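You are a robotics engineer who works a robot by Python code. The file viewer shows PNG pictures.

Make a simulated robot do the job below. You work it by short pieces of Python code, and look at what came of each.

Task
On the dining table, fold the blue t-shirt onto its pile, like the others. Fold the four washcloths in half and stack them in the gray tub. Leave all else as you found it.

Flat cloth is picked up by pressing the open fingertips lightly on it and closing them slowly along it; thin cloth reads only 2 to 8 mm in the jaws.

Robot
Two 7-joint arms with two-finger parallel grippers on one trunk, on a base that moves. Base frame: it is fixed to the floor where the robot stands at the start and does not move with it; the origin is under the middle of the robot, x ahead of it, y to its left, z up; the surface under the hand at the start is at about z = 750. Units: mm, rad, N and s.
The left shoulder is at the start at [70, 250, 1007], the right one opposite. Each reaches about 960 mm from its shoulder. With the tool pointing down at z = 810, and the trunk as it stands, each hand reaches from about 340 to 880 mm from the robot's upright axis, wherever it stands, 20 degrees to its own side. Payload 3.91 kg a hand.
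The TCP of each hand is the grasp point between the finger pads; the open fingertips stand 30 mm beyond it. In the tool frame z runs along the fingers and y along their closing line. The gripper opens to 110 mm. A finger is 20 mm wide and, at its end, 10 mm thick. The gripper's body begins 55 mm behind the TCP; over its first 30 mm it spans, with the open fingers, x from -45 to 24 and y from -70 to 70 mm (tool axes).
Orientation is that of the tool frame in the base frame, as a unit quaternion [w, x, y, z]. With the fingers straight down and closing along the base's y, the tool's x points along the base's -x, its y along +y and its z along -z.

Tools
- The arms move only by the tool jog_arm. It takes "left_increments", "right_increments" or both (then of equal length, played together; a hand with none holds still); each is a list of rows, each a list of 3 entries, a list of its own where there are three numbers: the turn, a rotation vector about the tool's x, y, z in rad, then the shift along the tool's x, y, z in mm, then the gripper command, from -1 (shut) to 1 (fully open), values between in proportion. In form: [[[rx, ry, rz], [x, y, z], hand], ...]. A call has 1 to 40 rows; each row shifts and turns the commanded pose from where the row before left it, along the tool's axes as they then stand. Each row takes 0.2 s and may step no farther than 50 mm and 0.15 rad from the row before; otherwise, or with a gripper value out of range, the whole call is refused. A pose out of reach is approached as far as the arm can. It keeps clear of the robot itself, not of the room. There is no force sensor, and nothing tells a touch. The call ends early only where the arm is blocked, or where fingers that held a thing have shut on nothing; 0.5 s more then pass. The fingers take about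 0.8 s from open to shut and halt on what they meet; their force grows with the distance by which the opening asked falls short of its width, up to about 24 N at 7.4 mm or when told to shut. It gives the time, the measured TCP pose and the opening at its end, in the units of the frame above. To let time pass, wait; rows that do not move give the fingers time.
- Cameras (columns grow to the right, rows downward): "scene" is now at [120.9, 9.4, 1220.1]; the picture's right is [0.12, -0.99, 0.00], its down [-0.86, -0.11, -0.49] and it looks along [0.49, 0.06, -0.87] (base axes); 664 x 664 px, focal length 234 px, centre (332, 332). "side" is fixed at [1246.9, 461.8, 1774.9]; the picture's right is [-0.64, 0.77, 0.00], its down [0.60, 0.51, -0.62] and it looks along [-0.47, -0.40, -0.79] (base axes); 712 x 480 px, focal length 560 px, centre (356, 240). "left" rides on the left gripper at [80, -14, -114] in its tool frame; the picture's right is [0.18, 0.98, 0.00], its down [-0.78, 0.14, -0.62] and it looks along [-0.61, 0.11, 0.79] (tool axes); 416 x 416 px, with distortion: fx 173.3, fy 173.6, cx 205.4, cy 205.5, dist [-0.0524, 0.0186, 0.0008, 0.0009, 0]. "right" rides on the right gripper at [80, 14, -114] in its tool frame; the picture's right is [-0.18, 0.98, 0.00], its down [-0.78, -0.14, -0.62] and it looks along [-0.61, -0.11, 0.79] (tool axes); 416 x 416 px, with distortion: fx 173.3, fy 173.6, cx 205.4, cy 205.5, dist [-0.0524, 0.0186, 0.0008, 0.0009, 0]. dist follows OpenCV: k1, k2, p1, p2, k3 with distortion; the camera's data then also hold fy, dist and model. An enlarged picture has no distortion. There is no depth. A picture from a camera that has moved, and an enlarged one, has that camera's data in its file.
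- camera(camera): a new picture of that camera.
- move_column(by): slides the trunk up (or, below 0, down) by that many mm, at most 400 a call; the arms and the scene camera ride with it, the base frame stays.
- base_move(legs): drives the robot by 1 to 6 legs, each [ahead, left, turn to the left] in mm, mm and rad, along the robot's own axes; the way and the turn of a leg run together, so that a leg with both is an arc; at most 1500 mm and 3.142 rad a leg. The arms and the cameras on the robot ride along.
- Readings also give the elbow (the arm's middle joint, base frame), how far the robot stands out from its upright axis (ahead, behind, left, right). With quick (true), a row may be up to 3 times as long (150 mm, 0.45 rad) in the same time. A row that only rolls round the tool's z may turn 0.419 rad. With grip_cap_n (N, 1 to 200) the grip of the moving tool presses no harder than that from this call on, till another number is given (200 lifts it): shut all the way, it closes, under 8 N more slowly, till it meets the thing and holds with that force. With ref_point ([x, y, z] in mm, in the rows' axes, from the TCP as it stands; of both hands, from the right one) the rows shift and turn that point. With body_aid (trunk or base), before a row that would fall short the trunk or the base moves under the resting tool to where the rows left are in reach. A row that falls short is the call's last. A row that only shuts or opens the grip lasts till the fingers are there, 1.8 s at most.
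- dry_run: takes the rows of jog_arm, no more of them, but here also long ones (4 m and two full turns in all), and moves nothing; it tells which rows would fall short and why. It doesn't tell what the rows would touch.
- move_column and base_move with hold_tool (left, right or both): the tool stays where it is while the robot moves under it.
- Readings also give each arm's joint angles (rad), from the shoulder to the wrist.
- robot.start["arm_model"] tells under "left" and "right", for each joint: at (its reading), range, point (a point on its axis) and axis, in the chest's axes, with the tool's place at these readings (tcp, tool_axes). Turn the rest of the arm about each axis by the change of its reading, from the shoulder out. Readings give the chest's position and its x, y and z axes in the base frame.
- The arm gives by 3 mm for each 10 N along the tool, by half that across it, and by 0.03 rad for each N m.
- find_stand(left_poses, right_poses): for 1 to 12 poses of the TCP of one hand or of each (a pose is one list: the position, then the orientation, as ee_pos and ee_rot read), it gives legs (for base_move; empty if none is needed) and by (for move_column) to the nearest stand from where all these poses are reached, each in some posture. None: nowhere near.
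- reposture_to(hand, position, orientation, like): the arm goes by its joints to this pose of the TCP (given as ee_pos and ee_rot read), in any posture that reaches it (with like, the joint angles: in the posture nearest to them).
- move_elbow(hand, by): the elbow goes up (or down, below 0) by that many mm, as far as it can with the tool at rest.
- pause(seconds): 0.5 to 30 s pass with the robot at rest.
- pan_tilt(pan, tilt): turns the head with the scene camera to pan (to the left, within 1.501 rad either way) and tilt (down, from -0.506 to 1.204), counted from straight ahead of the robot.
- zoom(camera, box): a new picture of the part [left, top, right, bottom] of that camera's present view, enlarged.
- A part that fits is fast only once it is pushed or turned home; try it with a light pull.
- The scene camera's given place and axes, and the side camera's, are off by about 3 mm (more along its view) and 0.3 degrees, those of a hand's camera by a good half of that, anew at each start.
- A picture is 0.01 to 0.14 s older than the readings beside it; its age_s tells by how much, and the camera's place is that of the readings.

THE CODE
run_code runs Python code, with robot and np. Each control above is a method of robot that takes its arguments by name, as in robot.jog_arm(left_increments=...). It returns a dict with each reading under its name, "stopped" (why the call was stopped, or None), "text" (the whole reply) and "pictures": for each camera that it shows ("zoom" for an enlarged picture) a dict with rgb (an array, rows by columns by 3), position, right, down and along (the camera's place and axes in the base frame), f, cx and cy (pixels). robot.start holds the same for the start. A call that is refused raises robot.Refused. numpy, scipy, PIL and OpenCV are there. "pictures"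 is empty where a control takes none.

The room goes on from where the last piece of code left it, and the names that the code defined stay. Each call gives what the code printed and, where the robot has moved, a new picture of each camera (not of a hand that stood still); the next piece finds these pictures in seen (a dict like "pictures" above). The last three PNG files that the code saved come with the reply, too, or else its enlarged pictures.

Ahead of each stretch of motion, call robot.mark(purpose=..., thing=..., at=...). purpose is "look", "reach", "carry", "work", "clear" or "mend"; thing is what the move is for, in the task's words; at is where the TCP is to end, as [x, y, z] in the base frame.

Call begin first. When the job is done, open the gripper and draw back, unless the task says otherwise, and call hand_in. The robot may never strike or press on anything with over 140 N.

Request:
begin()

```text
The code runs in /workdir/runs/start0.
time_s: 0.0
left_ee_pos: [567.6, 399.8, 988.8]
left_ee_rot: [-0.002, -0.004, 1.0, -0.003]
left_finger_gap: 110.0
left_joint angles: [2.204, 1.049, -1.967, 1.679, 1.894, -1.696, 0.599]
left_elbow: [248.2, 586.9, 1128.1]
right_ee_pos: [680.5, -149.2, 890.8]
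right_ee_rot: [-0.002, 0.004, 1.0, -0.003]
right_finger_gap: 110.0
right_joint angles: [1.641, 0.494, -1.48, 1.381, -1.538, 1.707, -2.243]
right_elbow: [430.8, -422.0, 1034.0]
trunk travel left (down, up): [-442.0, 498.0]
robot x, y, heading: [-1.3, -1.0, 0.001]
stands out: [730.0, 290.0, 670.0, 500.0]
chest position: [4.4, 0.8, 1006.2]
chest axes: [[1.0, 0.0001, -0.0042], [-0.0001, 1.0, -0.0009], [0.0042, 0.0009, 1.0]]
head pan, tilt: [0.126, 1.052]
at 0 s; pictures: scene, right, left, side
```

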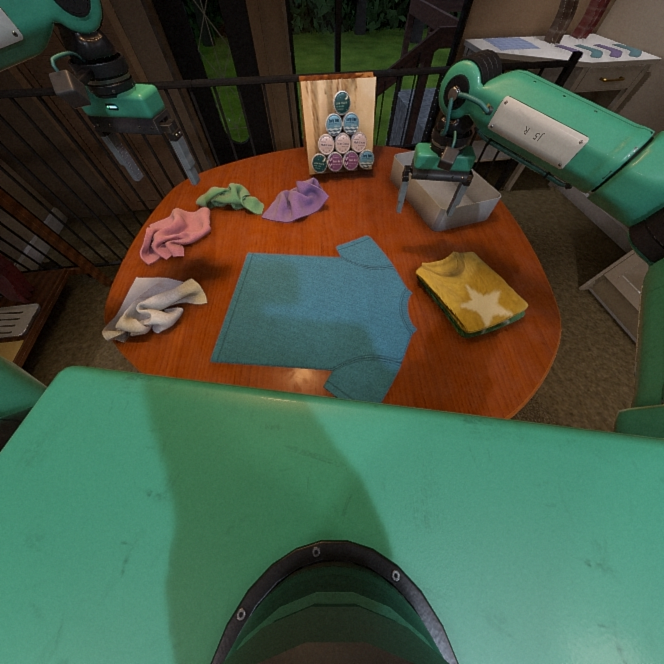

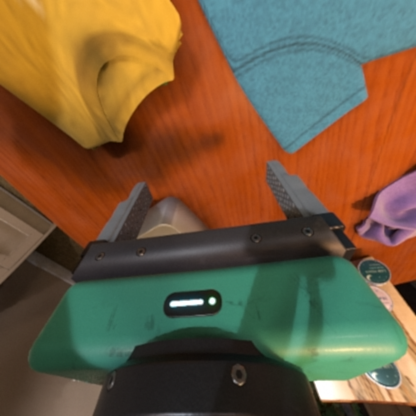

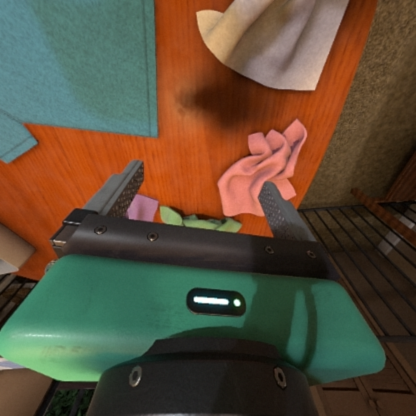

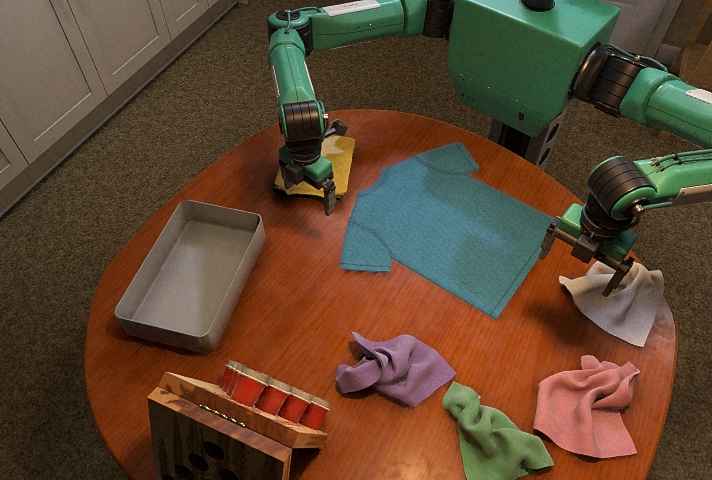

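```python
import numpy as np, cv2
from PIL import Image
print(robot.start.keys())
for k,v in robot.start['pictures'].items():
    print(k,{a:b for a,b in v.items() if a!='rgb'})
print(robot.start['arm_model'])
r1=robot.zoom(camera='scene',box=[400,230,550,380])
r2=robot.zoom(camera='side',box=[250,100,390,240])
r3=robot.zoom(camera='scene',box=[190,200,440,450])
```

```text
dict_keys(['stopped', 'text', 'time_s', 'left_ee_pos', 'left_ee_rot', 'left_finger_gap', 'left_joint angles', 'left_elbow', 'right_ee_pos', 'right_ee_rot', 'right_finger_gap', 'right_joint angles', 'right_elbow', 'trunk travel left (down, up)', 'robot x, y, heading', 'stands out', 'chest position', 'chest axes', 'head pan, tilt', 'pictures', 'arm_model'])
scene {'position': array([ 120.9,    9.4, 1220.1]), 'right': array([ 1.249e-01, -9.922e-01,  4.000e-04]), 'down': array([-0.8636, -0.1089, -0.4922]), 'along': array([ 0.4884,  0.0612, -0.8705]), 'f': 233.8, 'cx': 332.0, 'cy': 332.0, 'age_s': 0.124}
right {'position': array([ 600.9, -133.3, 1005.3]), 'right': array([ 0.1859,  0.9826, -0.0056]), 'down': array([ 0.777 , -0.1436,  0.6128]), 'along': array([ 0.6014, -0.1182, -0.7902]), 'f': 173.3, 'cx': 205.4, 'cy': 205.5, 'fy': 173.6, 'dist': array([-0.0524,  0.0186,  0.0008,  0.0009,  0.    ]), 'model': 'radial', 'age_s': 0.125}
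left {'position': array([ 488.4,  385.6, 1102.4]), 'right': array([-0.1861,  0.9825, -0.0046]), 'down': array([0.7772, 0.1502, 0.6111]), 'along': array([ 0.6011,  0.1101, -0.7915]), 'f': 173.3, 'cx': 205.4, 'cy': 205.5, 'fy': 173.6, 'dist': array([-0.0524,  0.0186,  0.0008,  0.0009,  0.    ]), 'model': 'radial', 'age_s': 0.122}
side {'position': array([1246.9,  461.8, 1774.9]), 'right': array([-0.6426,  0.7662,  0.    ]), 'down': array([ 0.6037,  0.5063, -0.6158]), 'along': array([-0.4719, -0.3957, -0.7879]), 'f': 559.6, 'cx': 356.0, 'cy': 240.0, 'age_s': 0.112}
{'left': {'at': [2.20365, 1.04842, -1.96681, 1.67901, 1.89351, -1.69611, 0.59847], 'range': [[-1.15192, 2.96706], [-0.40143, 2.56563], [-2.56563, 2.56563], [0.03491, 2.51327], [-2.86234, 2.86234], [-2.00713, 2.00713], [-3.00197, 3.00197]], 'point': [[65.8, 173.5, 0.8], [65.8, 249.1, 0.8], [113.9, 353.1, 36.5], [243.7, 586.5, 123.1], [351.1, 537.4, 145.0], [558.3, 398.7, 178.2], [558.6, 398.4, 123.2]], 'axis': [[0.0, -1.0, -0.0009], [-0.5948, -0.0007, 0.8039], [-0.401, -0.8664, -0.2975], [0.28, 0.1933, -0.9403], [-0.8238, 0.5513, -0.1319], [-0.5563, -0.831, 0.0008], [-0.0053, 0.0045, 1.0]], 'slides': [False, False, False, False, False, False, False], 'tcp': [559.4, 397.8, -11.8], 'tool_axes': [[-0.9999, -0.0086, -0.0053], [-0.0086, 1.0, -0.0046], [0.0053, -0.0045, -1.0]]}, 'right': {'at': [1.64113, 0.49375, -1.48039, 1.38021, -1.53711, 1.70676, -2.2431], 'range': [[-1.15192, 2.96706], [-0.40143, 2.56563], [-2.56563, 2.56563], [0.03491, 2.51327], [-2.86234, 2.86234], [-2.00713, 2.00713], [-3.00197, 3.00197]], 'point': [[65.8, -175.3, 0.5], [65.8, -250.9, 0.4], [171.2, -307.8, 8.2], [426.4, -422.9, 29.0], [515.5, -344.3, 45.9], [671.9, -150.2, 80.1], [672.3, -150.4, 25.1]], 'axis': [[0.0, -1.0, -0.0009], [0.0744, 0.0009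, -0.9972], [0.8781, -0.4739, 0.0651], [-0.1168, -0.0804, 0.9899], [0.6219, 0.7712, 0.136], [-0.7778, 0.6284, -0.0067], [0.0056, -0.0038, -1.0]], 'slides': [False, False, False, False, False, False, False], 'tcp': [673.0, -150.9, -109.9], 'tool_axes': [[-1.0, 0.0073, -0.0056], [0.0073, 1.0, -0.0037], [0.0056, -0.0038, -1.0]]}}
at 0 s; pictures: 002_zoom.png, 003_zoom.png, 004_zoom.png
```

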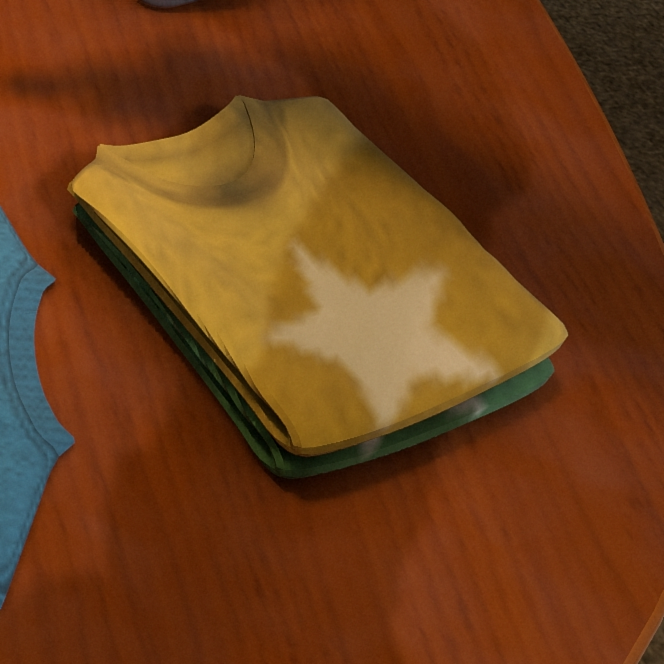

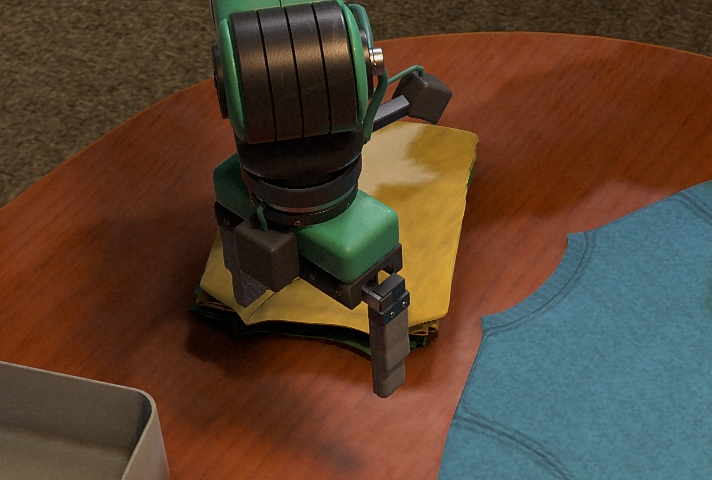

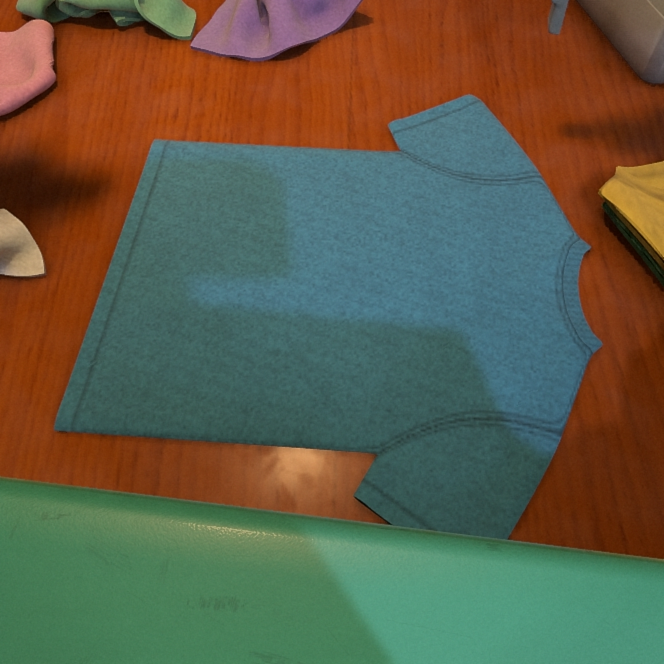

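```python
from scipy.spatial.transform import Rotation as Rot
from PIL import ImageDraw
def proj(p,P):
    P=np.asarray(P,float); d=P-p['position']
    x=d@p['right']; y=d@p['down']; z=d@p['along']
    z=np.where(z<1e-3,1e-3,z)
    x=x/z;y=y/z
    if p.get('dist') is not None:
        k1,k2,p1,p2,k3=p['dist']; r2=x*x+y*y
        rad=1+k1*r2+k2*r2**2+k3*r2**3
        x,y=x*rad+2*p1*x*y+p2*(r2+2*x*x), y*rad+p1*(r2+2*y*y)+2*p2*x*y
    return np.stack([p['cx']+p['f']*x,p['cy']+p.get('fy',p['f'])*y],-1)
def ray(p,u,v):
    x=(u-p['cx'])/p['f']; y=(v-p['cy'])/p.get('fy',p['f'])
    if p.get('dist') is not None:
        K=np.eye(3)
        x,y=cv2.undistortPoints(np.array([[[x,y]]],float),K,np.array(p['dist'],float))[0,0]
    d=p['along']+x*p['right']+y*p['down']
    return d/np.linalg.norm(d)
def onz(p,u,v,z=750):
    d=ray(p,u,v); return p['position']+d*(z-p['position'][2])/d[2]
def tri(*obs):
    A=np.zeros((3,3));b=np.zeros(3)
    for p,u,v in obs:
        d=ray(p,u,v);M=np.eye(3)-np.outer(d,d);A+=M;b+=M@p['position']
    X=np.linalg.solve(A,b)
    res=[np.linalg.norm(np.cross(X-p['position'],ray(p,u,v))) for p,u,v in obs]
    return X.round(1),np.round(res,1)
def ortho(p,x0,x1,y0,y1,z=750,s=1.0,grid=50,name=None,gain=1.0):
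    # image: up = +x, left = +y
    xs=np.arange(x1,x0,-1/s); ys=np.arange(y1,y0,-1/s)
    X,Y=np.meshgrid(xs,ys,indexing='ij')
    uv=proj(p,np.stack([X,Y,np.full_like(X,z)],-1)).astype(np.float32)
    im=cv2.remap(np.ascontiguousarray(p['rgb']),uv[...,0]-0.5,uv[...,1]-0.5,cv2.INTER_CUBIC)
    im=np.clip(im.astype(float)*gain,0,255).astype(np.uint8)
    I=Image.fromarray(im);D=ImageDraw.Draw(I,'RGBA')
    if grid:
        for x in range(int(np.ceil(x0/grid))*grid,int(x1)+1,grid):
            r=(x1-x)*s; D.line([(0,r),(I.width,r)],fill=(255,255,255,60)); D.text((2,r+1),str(x),fill=(255,255,0,255))
        for y in range(int(np.ceil(y0/grid))*grid,int(y1)+1,grid):
            c=(y1-y)*s; D.line([(c,0),(c,I.height)],fill=(255,255,255,60)); D.text((c+2,2),str(y),fill=(255,255,0,255))
    if name: I.save(name)
    return I
zs=robot.zoom(camera='scene',box=[90,90,580,580])['pictures']['zoom']
print({a:b for a,b in zs.items() if a!='rgb'})
S0=robot.start['pictures']
ortho(zs,150,1150,-550,700,s=0.9,name='o1.png',gain=1.3)
ortho(S0['side'],150,1150,-550,700,s=0.9,name='o2.png',gain=1.3)
```

```text
{'position': array([ 120.9,    9.4, 1220.1]), 'right': array([ 1.249e-01, -9.922e-01,  4.000e-04]), 'down': array([-0.8636, -0.1089, -0.4922]), 'along': array([ 0.4884,  0.0612, -0.8705]), 'f': 316.8, 'cx': 327.9, 'cy': 327.9, 'age_s': 0.124}
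at 0 s; pictures: o1.png, o2.png
```

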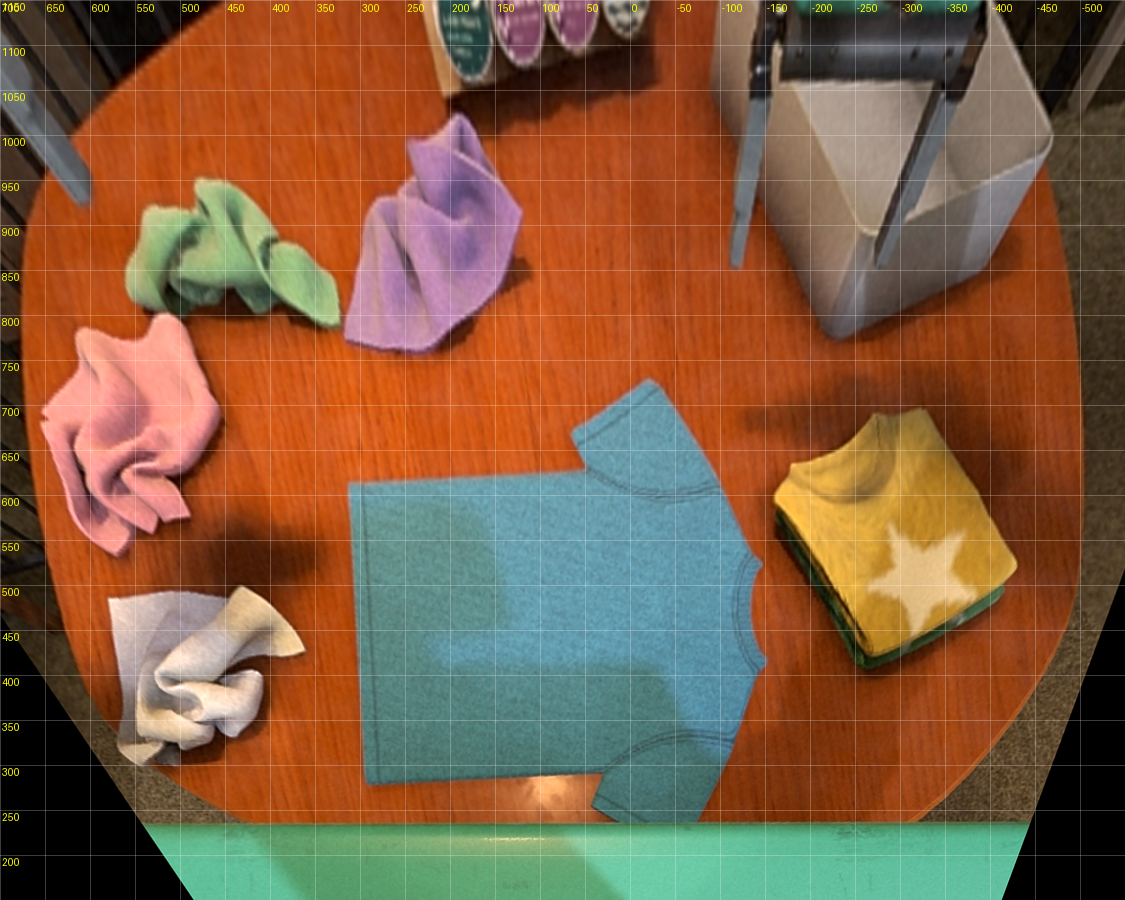

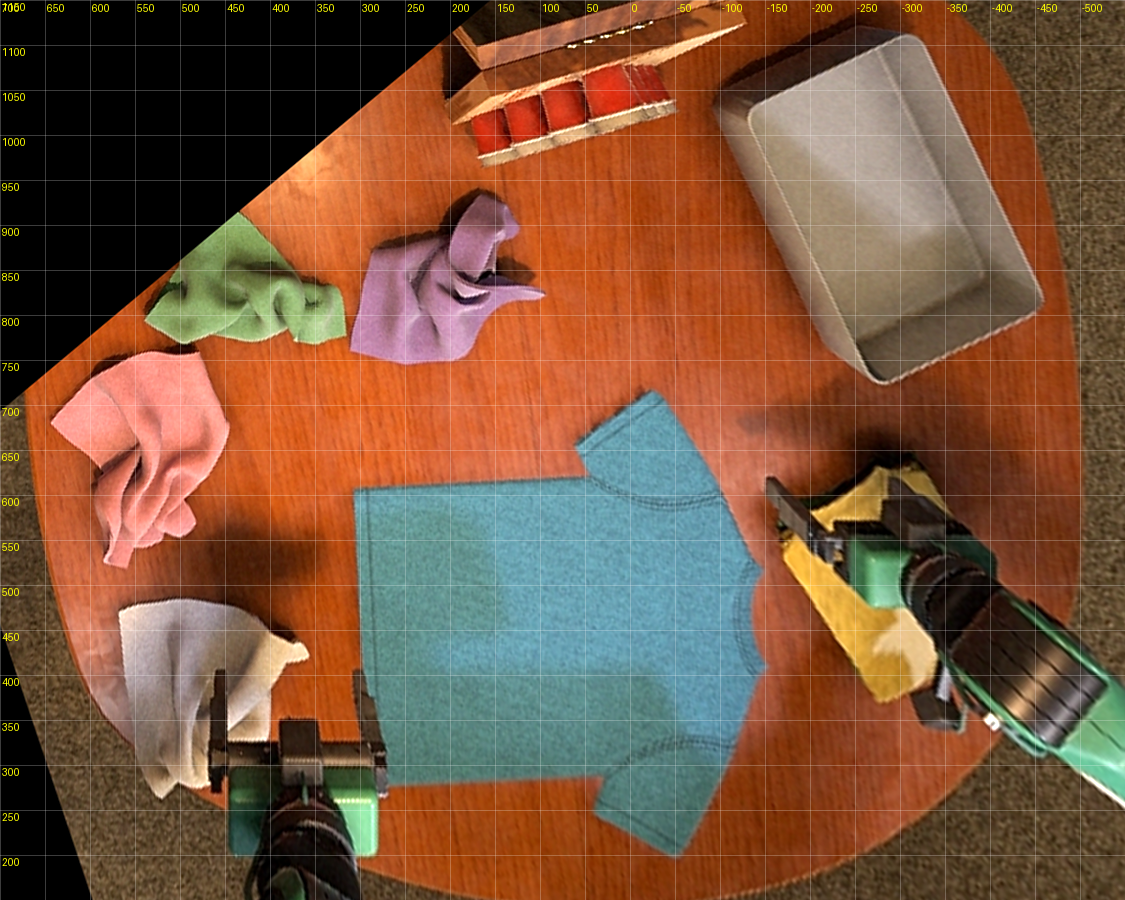

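```python
Z={}
def zoom(cam,box,name=None):
    p=robot.zoom(camera=cam,box=[int(b) for b in box])['pictures']['zoom']
    if name: Z[name]=p
    return p
a=zoom('right',[20,0,220,200],'r_pile')
b=zoom('scene',[405,255,495,345],'s_pile')
c=zoom('side',[265,125,365,215],'d_pile')
for i,p in enumerate([a,b,c]):
    im=(255*(p['rgb']/255.)**0.65).astype(np.uint8)
    Image.fromarray(im).save(f'p{i}.png')
```

```text
at 0 s; pictures: p0.png, p1.png, p2.png
```

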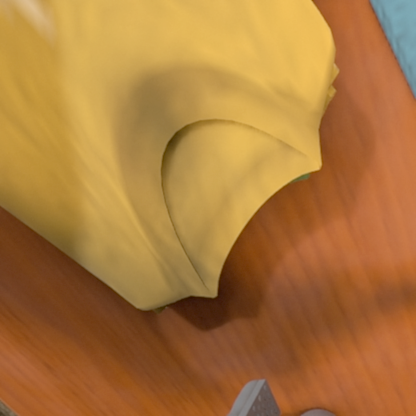

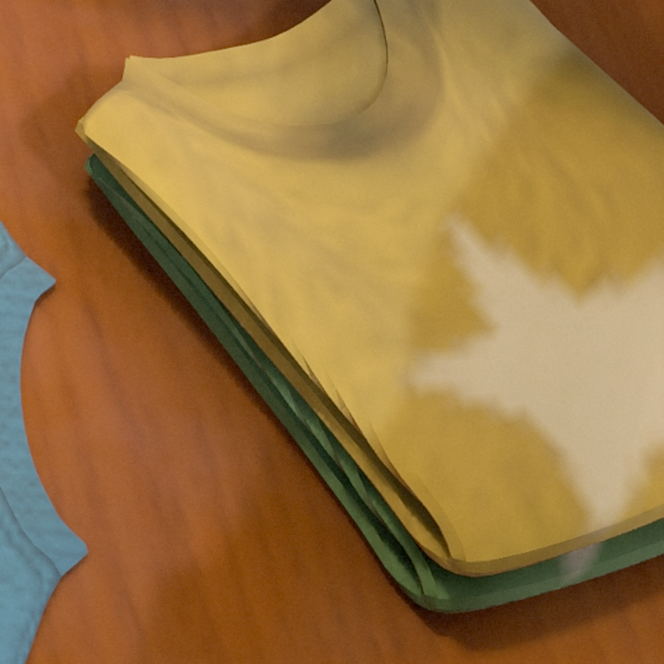

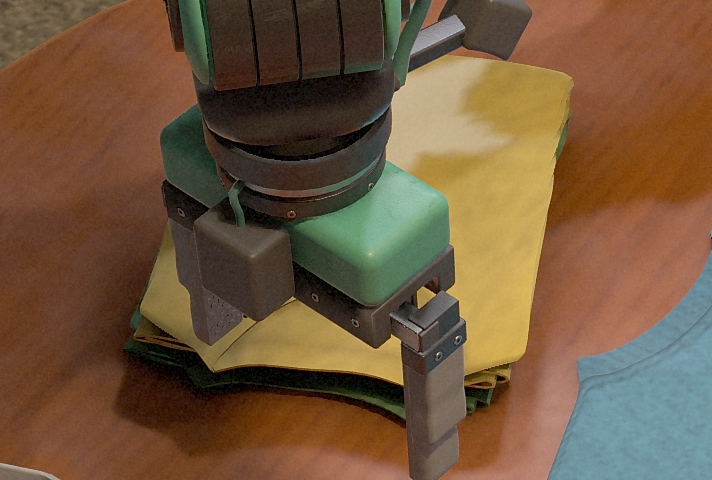

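```python
a=zoom('side',[320,300,570,480],'d_pg')
b=zoom('side',[500,240,712,480],'d_pw')
c=zoom('scene',[95,165,335,350],'s_cl')
```

```text
at 0 s; pictures: 009_zoom.png, 010_zoom.png, 011_zoom.png
```

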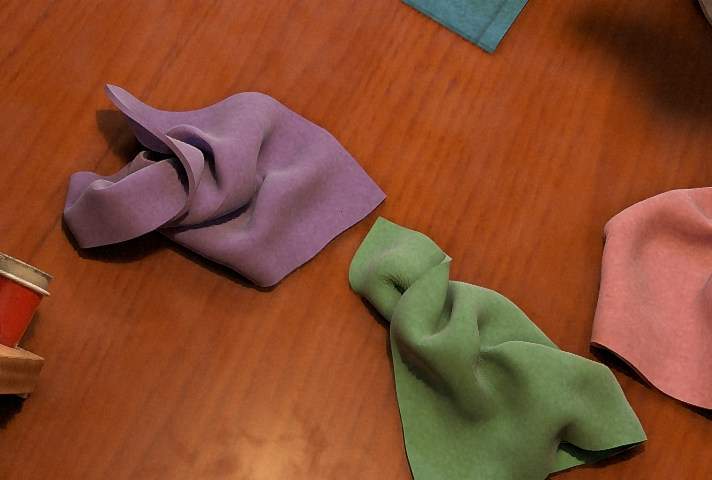

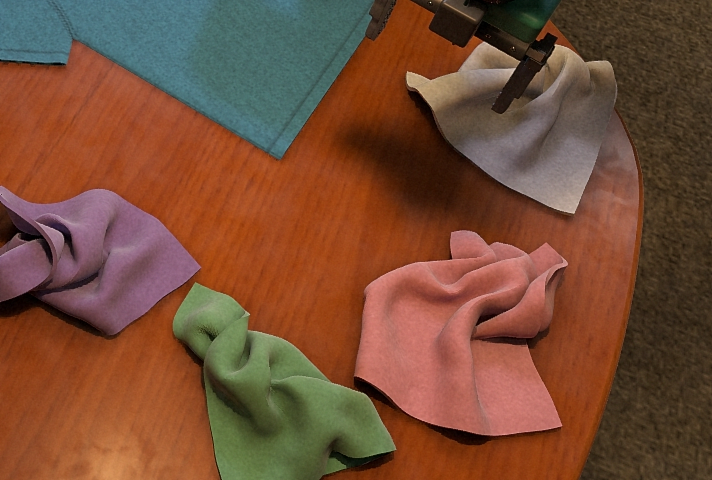

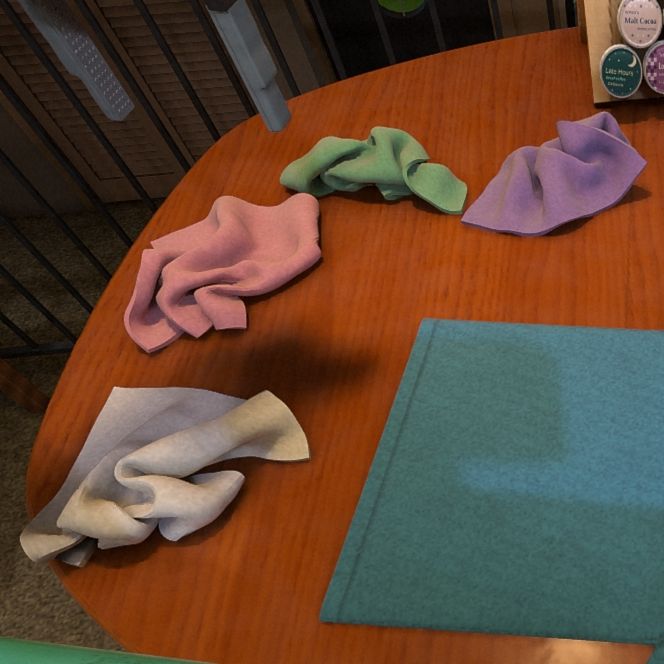

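```python
a=zoom('side',[330,130,570,330],'d_sh')
b=zoom('scene',[200,220,430,420],'s_sh')
c=zoom('scene',[405,235,540,350],'s_pile2')
```

```text
at 0 s; pictures: 012_zoom.png, 013_zoom.png, 014_zoom.png
```

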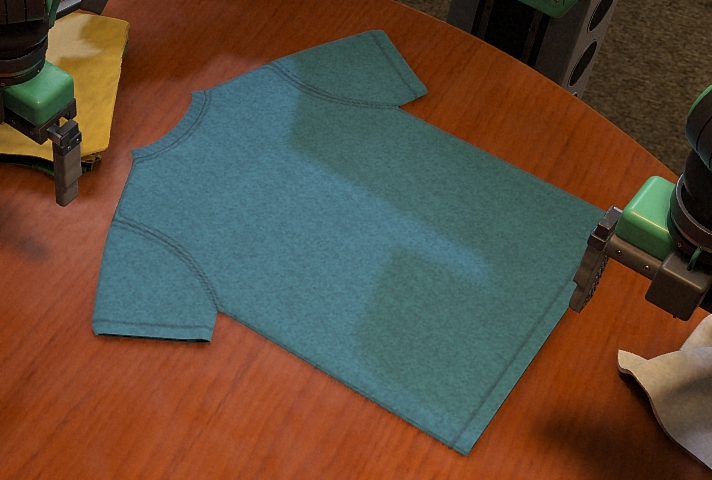

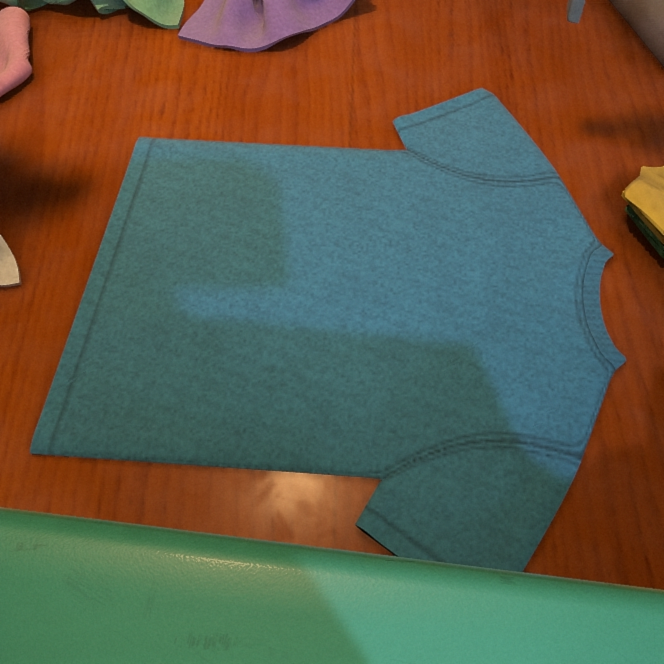

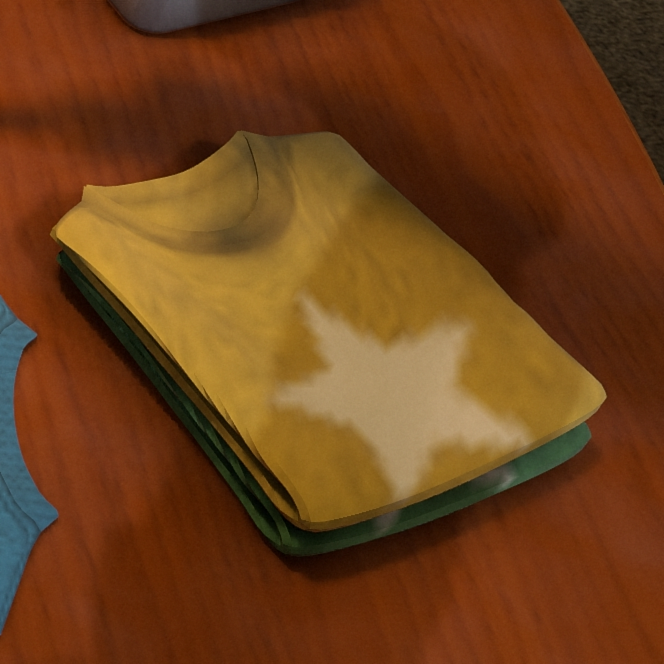

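```python
d=Z['d_sh'];s=Z['s_sh']
pairs={'hemfar':((468,455),(137,138)),'pitfar':((218,311),(407,149)),'cuffFarLow':((211,340),(393,120)),'cuffFarTop':((93,334),(483,88)),
'shFar':((113,219),(558,178)),'neckFar':((132,151),(614,255)),'neckNear':((193,91),(626,360)),'shNear':((272,63),(583,452)),'pitNear':((400,106),(381,477)),'cuffNearLow':((428,92),(356,524))}
for k,(A,B) in pairs.items(): print(k,*tri((d,*A),(s,*B)))
print('hemnear',onz(s,31,453,754),'cuffNearTop',onz(d,382,29,754))
# pile
sp=Z['s_pile2'];dp=Z['d_pile'];rp=Z['r_pile']
print('neckR',tri((sp,243,131),(dp,213,371),(rp,216,296)))
print('neckL',tri((sp,85,185),(rp,321,167)))
print('shR',tri((sp,336,133),(dp,141,312),(rp,140,309)))
print('shL',tri((sp,53,230),(dp,522,358),(rp,334,45)))
print('foldL',tri((sp,305,522),(dp,573,76)))
for z in (775,785,795): print(z,[onz(sp,*q,z).round() for q in [(305,522),(606,392),(336,133),(53,230),(243,131),(85,185)]])
# tub
sd=S0['side']
t=zoom('side',[100,185,280,365],'d_tub'); t2=zoom('scene',[380,135,510,245],'s_tub')
```

```text
hemfar [608.  310.3 754.5] [1.4 1.4]
pitfar [625.7  47.8 754.3] [0.4 0.4]
cuffFarLow [658.9  65.3 759.1] [0.2 0.2]
cuffFarTop [722.  -22.1 756.3] [1.2 1.2]
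shFar [604.4 -98.3 755.9] [1. 1.]
neckFar [ 520.  -146.   752.9] [0.4 0.4]
neckNear [ 412.3 -150.6  754.7] [0.1 0.1]
shNear [ 326.2 -111.6  758.5] [2.4 2.4]
pitNear [290.   31.5 755.8] [0.9 0.9]
cuffNearLow [253.6  43.9 756.5] [0.3 0.3]
hemnear [277.17133227 289.92109406 754.        ] cuffNearTop [199.28116528 -49.66843771 754.        ]
neckR (array([ 649.7, -252.2,  782.6]), array([1.4, 1.6, 1.6]))
neckL (array([ 598.3, -166.5,  784. ]), array([1.4, 1.4]))
shR (array([ 647.5, -298.8,  788.4]), array([1.3, 2. , 2.5]))
shL (array([ 559.3, -146.8,  788. ]), array([1.6, 1. , 2.5]))
foldL (array([ 401.9, -246.6,  788.2]), array([1.4, 1.4]))
775 [array([ 410., -253.,  775.]), array([ 501., -406.,  775.]), array([ 666., -309.,  775.]), array([ 573., -150.,  775.]), array([ 661., -258.,  775.]), array([ 608., -169.,  775.])]
785 [array([ 403., -247.,  785.]), array([ 493., -397.,  785.]), array([ 654., -301.,  785.]), array([ 563., -146.,  785.]), array([ 649., -252.,  785.]), array([ 597., -165.,  785.])]
795 [array([ 397., -241.,  795.]), array([ 484., -388.,  795.]), array([ 641., -294.,  795.]), array([ 553., -143.,  795.]), array([ 637., -246.,  795.]), array([ 586., -161.,  795.])]
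at 0 s; pictures: 015_zoom.png, 016_zoom.png
```

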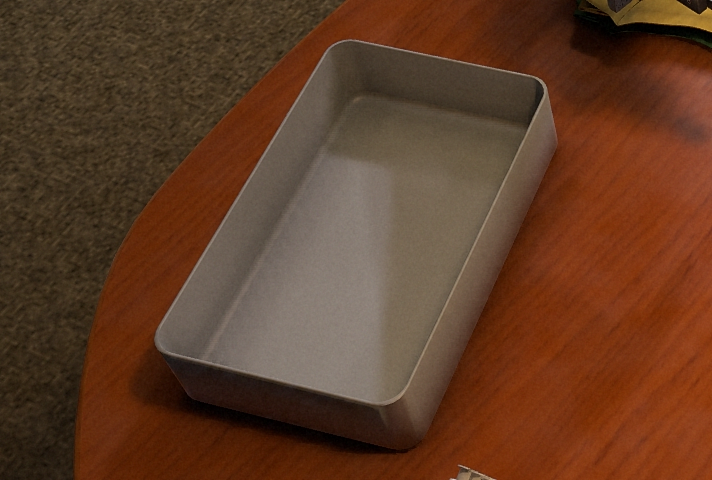

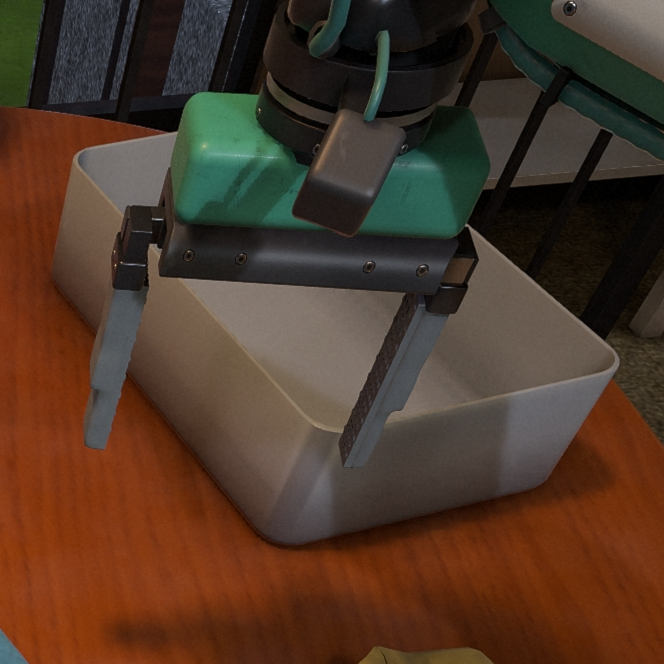

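```python
dt=Z['d_tub'];st=Z['s_tub']
print(tri((dt,543,80),(st,318,427)),tri((dt,338,42),(st,618,362)),tri((dt,398,402),(st,78,153)))
for q in [(543,80),(338,42),(398,402),(157,347)]: print(onz(dt,*q,829).round())
ortho(dt,700,1200,-480,-20,z=829,s=1.6,name='o1.png',gain=1.4)
ortho(Z['s_pile2'],350,720,-450,-100,z=787,s=2,name='o2.png',gain=1.4)
ortho(Z['s_cl'],250,1050,80,720,z=760,s=1.3,name='o3.png',gain=1.2)
```

```text
(array([ 764.6, -217.2,  830.2]), array([3.1, 3.1])) (array([ 845.5, -387.3,  828.8]), array([0.5, 0.5])) (array([1039.6,  -85.8,  830.1]), array([2.7, 2.7]))
[ 763. -222.  829.]
[ 846. -386.  829.]
[1039.  -83.  829.]
[1122. -252.  829.]
at 0 s; pictures: o1.png, o2.png, o3.png
```

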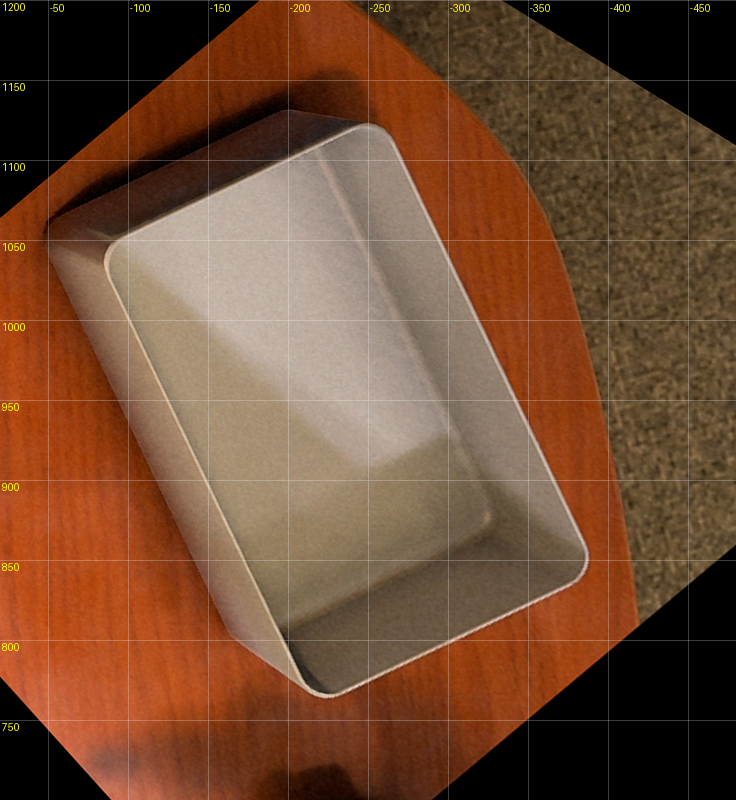

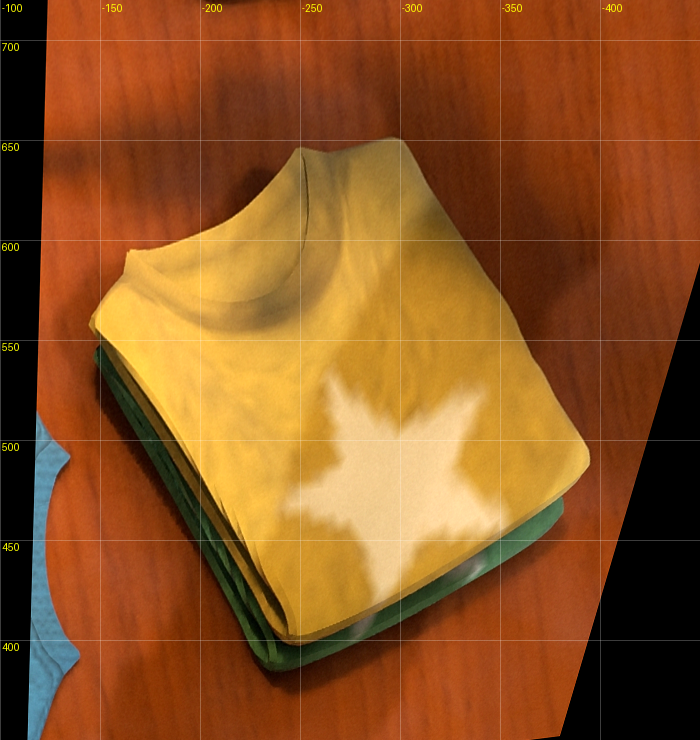

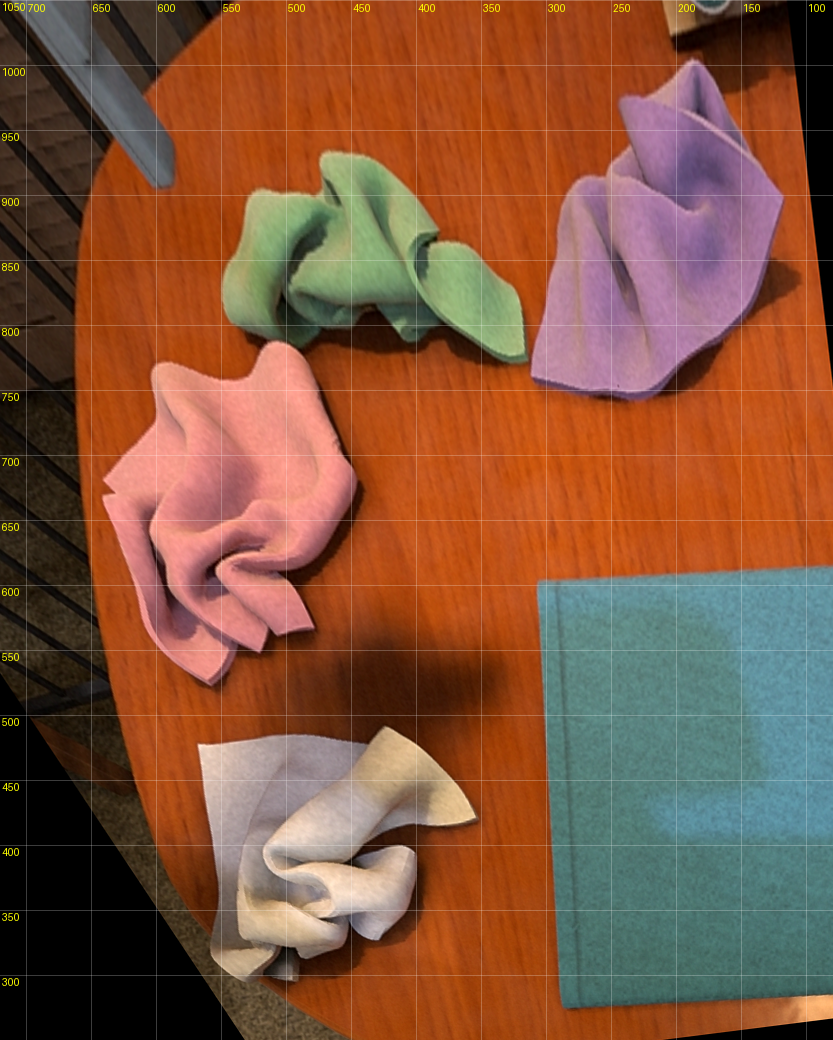

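```python
from scipy.spatial.transform import Slerp
R0=Rot.from_matrix(np.diag([-1.,1,-1]))
def q2R(q): return Rot.from_quat([q[1],q[2],q[3],q[0]])
def R2q(R):
    x,y,z,w=R.as_quat(); return [float(w),float(x),float(y),float(z)]
def ori(yaw,lean=0,leandir=0):
    # yaw in deg about base z; the wrist leans by 'lean' deg toward base direction 'leandir'
    a=np.radians(leandir); ax=np.array([-np.sin(a),np.cos(a),0])
    return Rot.from_rotvec(ax*np.radians(lean))*Rot.from_euler('z',yaw,degrees=True)*R0
def tip2tcp(p,R): return np.asarray(p,float)-R.apply([0,0,30])
def pose(p,R): return [float(v) for v in p]+R2q(R)
def g(mm): return float(np.clip(mm/55-1,-1,1))
ST=dict(robot.start)
CMD={h:[np.array(ST[h+'_ee_pos'],float),q2R(ST[h+'_ee_rot']),110.] for h in('left','right')}
def torows(h,seq,start=None):
    p,R,_=start or CMD[h]; rows=[]
    for P,Q,G in seq:
        rows.append([[float(v) for v in (R.inv()*Q).as_rotvec()],[float(v) for v in R.inv().apply(np.asarray(P)-p)],g(G)])
        p,R=np.asarray(P,float),Q
    return rows
def dry(L=None,R=None):
    kw={}
    if L: kw['left_increments']=torows('left',L)
    if R: kw['right_increments']=torows('right',R)
    r=robot.dry_run(**kw); print(r['text']); return r
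O=np.array([442.6,300.1]);ea=np.array([0.052,-0.9986]);el=np.array([0.9986,0.052])
def sh(a,l,z): return np.r_[O+a*ea+l*el,z]
Rf=ori(-87)
r=dry(L=[(sh(20,145,830),Rf,50),(sh(20,145,780),Rf,50),(sh(20,30,800),ori(-87,30,183),0)],R=[(sh(330,235,830),Rf,50),(sh(330,235,780),Rf,50),(sh(330,-55,800),ori(-87,30,183),0)])
print(r.keys())
r=dry(L=[(sh(20,-145,830),Rf,50),(sh(20,-145,780),Rf,50)],R=[(sh(330,-235,830),Rf,50),(sh(330,-235,780),Rf,50)])
print(robot.find_stand(left_poses=[pose(sh(20,145,780),Rf),pose(sh(20,-145,780),Rf),pose(sh(20,-30,800),ori(-87,30,3))],right_poses=[pose(sh(330,235,780),Rf),pose(sh(330,-235,780),Rf),pose(sh(330,55,800),ori(-87,30,3)),pose(sh(330,-55,800),ori(-87,30,183))])['text'])
print(robot.find_stand(left_poses=[pose([1064,-177,790],ori(26))],right_poses=[pose([822,-295,790],ori(26))])['text'])
```

```text
every row is in reach
dict_keys(['stopped', 'text', 'every row is in reach', 'pictures'])
left hand would fall short: row 1, 2 (row 1: joint 4 at its end (1 is at the shoulder); short by 55.0 mm and 0.244 rad; the last pose is in reach with the trunk moved by 150.0 mm; with body_aid the robot looks for a place from which the rows are in reach)
right hand would fall short: row 1, 2 (row 1: joint 4 at its end (1 is at the shoulder); short by 41.0 mm and 0.122 rad; the last pose is in reach with the trunk moved by 100.0 mm; with body_aid the robot looks for a place from which the rows are in reach)
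legs: [[150.0, 75.0, 0.0]]
by: 300.0
legs: [[525.0, -675.0, 0.0], [0.0, 0.0, 0.262]]
by: 0.0
at 0 s; pictures: scene, side
```

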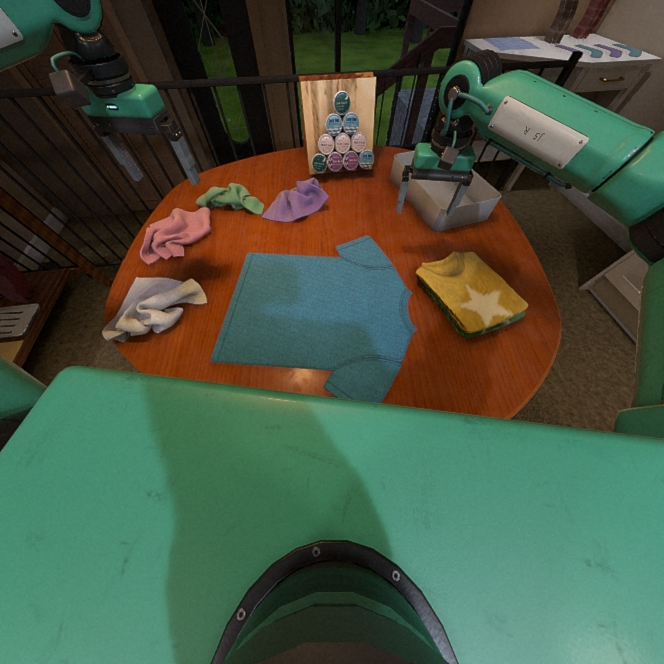

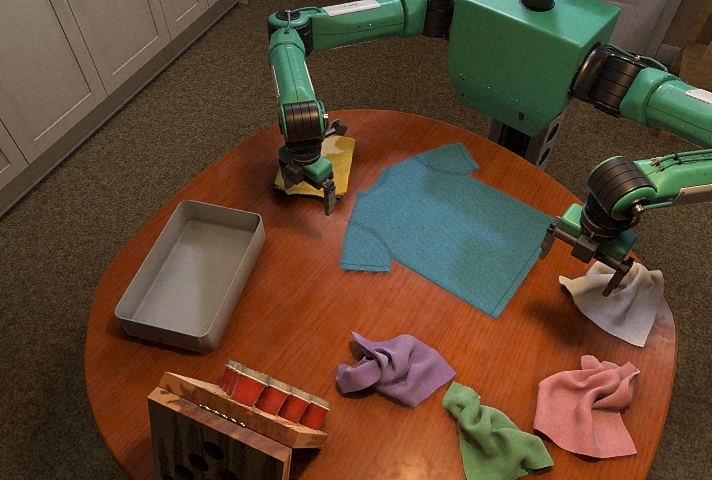

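```python
from scipy.interpolate import PchipInterpolator, CubicSpline
def ease(n): 
    t=np.arange(1,n+1)/n; return 0.5*t+0.5*(3*t*t-2*t**3)
def path(h,wps,n,start=None,e=True,tip=True):
    """smooth path through waypoints (pos,R,gap[,t]); positions are fingertip centres if tip"""
    p,R,G=start or CMD[h]
    P=[p+(R.apply([0,0,30]) if tip else 0)]+[np.asarray(w[0],float) for w in wps]
    Rs=[R]+[w[1] for w in wps]; Gs=[G]+[w[2] for w in wps]
    if len(wps[0])>3: T=np.array([0]+[w[3] for w in wps],float)
    else:
        T=np.r_[0,np.cumsum([max(np.linalg.norm(P[i+1]-P[i]),200*(Rs[i].inv()*Rs[i+1]).magnitude(),1e-3) for i in range(len(wps))])]
    T=T/T[-1]
    t=np.clip(ease(n) if e else np.arange(1,n+1)/n,0,1)
    PP=PchipInterpolator(T,np.array(P))(t); RR=Slerp(T,Rot.concatenate(Rs))(t); GG=np.interp(t,T,Gs)
    return [((tip2tcp(PP[i],RR[i]) if tip else PP[i]),RR[i],GG[i]) for i in range(n)]
def maxstep(h,seq,start=None):
    r=torows(h,seq,start); return max(np.linalg.norm(x[1]) for x in r),max(np.linalg.norm(x[0]) for x in r)
def report(r):
    for h in('left','right'):
        p=np.array(r[h+'_ee_pos']);R=q2R(r[h+'_ee_rot'])
        print(h,'tip',(p+R.apply([0,0,30])).round(1),'err',(p-CMD[h][0]).round(1),'roterr',np.degrees((R*CMD[h][1].inv()).as_rotvec()).round(1),'gap',r[h+'_finger_gap'],'q',r[h+'_joint angles'],'elb',r[h+'_elbow'])
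    print('t',r['time_s'],'stopped',r['stopped'],'base',r['robot x, y, heading'],'chest',r['chest position'])
def go(L=None,R=None,quiet=False,**kw):
    global ST
    n=max(len(L or []),len(R or []))
    if L: L=L+[L[-1]]*(n-len(L)); kw['left_increments']=torows('left',L)
    if R: R=R+[R[-1]]*(n-len(R)); kw['right_increments']=torows('right',R)
    r=robot.jog_arm(**kw); ST=r
    if L: CMD['left']=list(L[-1])
    if R: CMD['right']=list(R[-1])
    if not quiet or r['stopped']: report(r)
    if r['stopped']: print(r['text'])
    return r
L=path('left',[(sh(22,150,772),Rf,38)],14)
R=path('right',[(sh(330,236,772),Rf,48)],14)
print(maxstep('left',L),maxstep('right',R))
dry(L,R)
robot.mark(purpose='reach',thing='blue t-shirt',at=[float(v) for v in R[-1][0]])
r=go(L,R)
print(r['text'])
```

```text
(np.float64(19.590794517385405), np.float64(0.13573389177520492)) (np.float64(14.210234113120224), np.float64(0.13431117835500458))
every row is in reach
left tip [593.7 285.3 774. ] err [ 0.2 -0.6  2. ] roterr [-0.1 -0.1 -0. ] gap 38.1 q [1.841, 0.869, -1.963, 1.766, 1.705, -1.354, -0.668] elb [335.1, 543.9, 1072.0]
right tip [694.3 -17.7 773. ] err [-1.2 -0.5  1. ] roterr [ 0.  -0.2  0.1] gap 48.0 q [1.532, 0.211, -1.532, 1.187, -1.623, 1.58, -0.649] elb [464.9, -314.0, 991.9]
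t 4.0 stopped None base [-1.3, -1.0, 0.001] chest [4.8, 0.9, 1006.5]
time_s: 4.0
left_ee_pos: [593.7, 285.3, 804.0]
left_ee_rot: [0.001, 0.688, 0.725, 0.0]
left_finger_gap: 38.1
left_joint angles: [1.841, 0.869, -1.963, 1.766, 1.705, -1.354, -0.668]
left_elbow: [335.1, 543.9, 1072.0]
right_ee_pos: [694.2, -17.7, 803.0]
right_ee_rot: [0.001, 0.688, 0.726, 0.001]
right_finger_gap: 48.0
right_joint angles: [1.532, 0.211, -1.532, 1.187, -1.623, 1.58, -0.649]
right_elbow: [464.9, -314.0, 991.9]
left joints allow a turn about the tool's z of: [2.269, -3.665]
right joints allow a turn about the tool's z of: [3.665, -2.269]
trunk travel left (down, up): [-442.0, 498.0]
robot x, y, heading: [-1.3, -1.0, 0.001]
stands out: [750.0, 290.0, 630.0, 390.0]
chest position: [4.8, 0.9, 1006.5]
chest axes: [[1.0, 0.0001, -0.0045], [-0.0001, 1.0, -0.001], [0.0045, 0.001, 1.0]]
head pan, tilt: [0.126, 1.052]
at 4 s; pictures: scene, right, left, side
```

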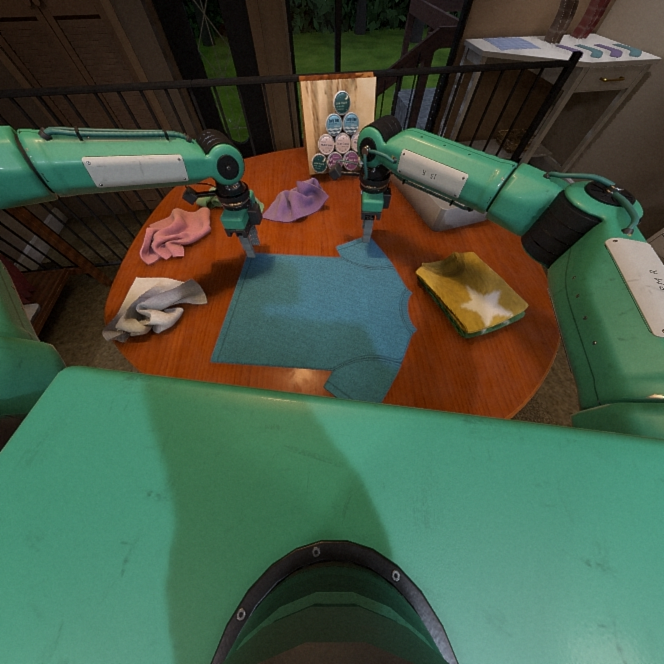

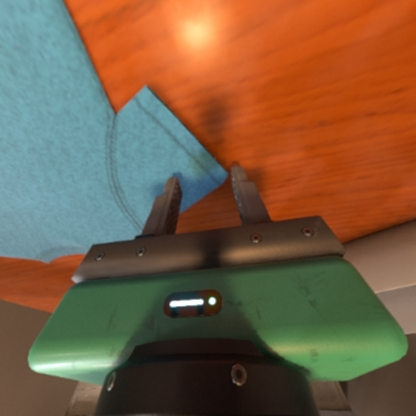

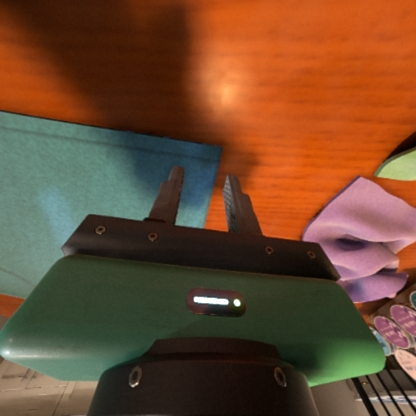

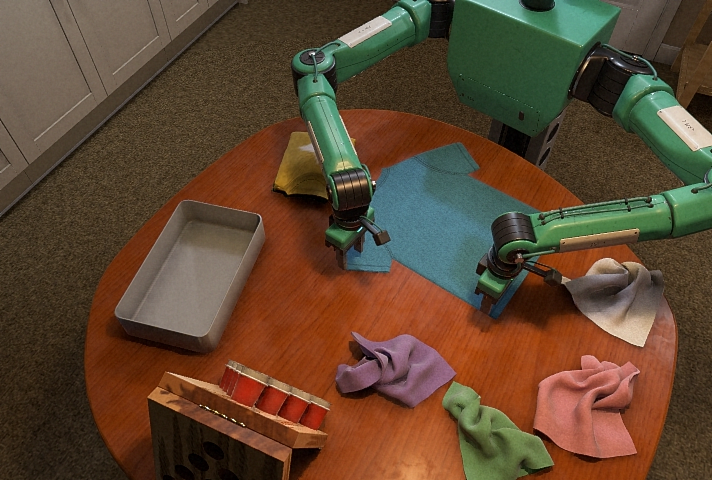

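```python
def tipnow(h):
    R=q2R(ST[h+'_ee_rot']); return np.array(ST[h+'_ee_pos'])+R.apply([0,0,30]),R
def handview(h,z=754,half=70,s=5,name=None,pic=None,c=None,gain=1.0):
    p=pic or seen[h]; t,R=tipnow(h); gp=ST[h+'_finger_gap']; c=t if c is None else c
    x0,x1,y0,y1=c[0]-half,c[0]+half,c[1]-half,c[1]+half
    I=ortho(p,x0,x1,y0,y1,z=z,s=s,grid=10 if half<=80 else 20,gain=gain); D=ImageDraw.Draw(I)
    for sg in(1,-1):
        pts=[t+R.apply([a,sg*(gp/2+b),0]) for a,b in[(-10,0),(10,0),(10,10),(-10,10),(-10,0)]]
        D.line([((y1-q[1])*s,(x1-q[0])*s) for q in pts],fill=(255,0,0),width=2)
    if name:I.save(name)
    return I
def side_by(ims,name):
    W=sum(i.width for i in ims);H=max(i.height for i in ims);o=Image.new('RGB',(W,H));x=0
    for i in ims:o.paste(i,(x,0));x+=i.width
    o.save(name)
side_by([handview('left'),handview('right')],'o1.png')
zl=zoom('left',[150,120,270,240]);zr=zoom('right',[150,120,270,240])
def mark_tips(h,p):
    t,R=tipnow(h); gp=ST[h+'_finger_gap'];I=Image.fromarray(p['rgb']);D=ImageDraw.Draw(I)
    for sg in(1,-1):
        pts=np.array([t+R.apply([a,sg*(gp/2+b),0]) for a,b in[(-10,0),(10,0),(10,10),(-10,10),(-10,0)]])
        D.line([tuple(q) for q in proj(p,pts)],fill=(0,255,0))
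    return I
side_by([mark_tips('left',zl),mark_tips('right',zr)],'o2.png')
```

```text
at 4 s; pictures: o1.png, o2.png
```

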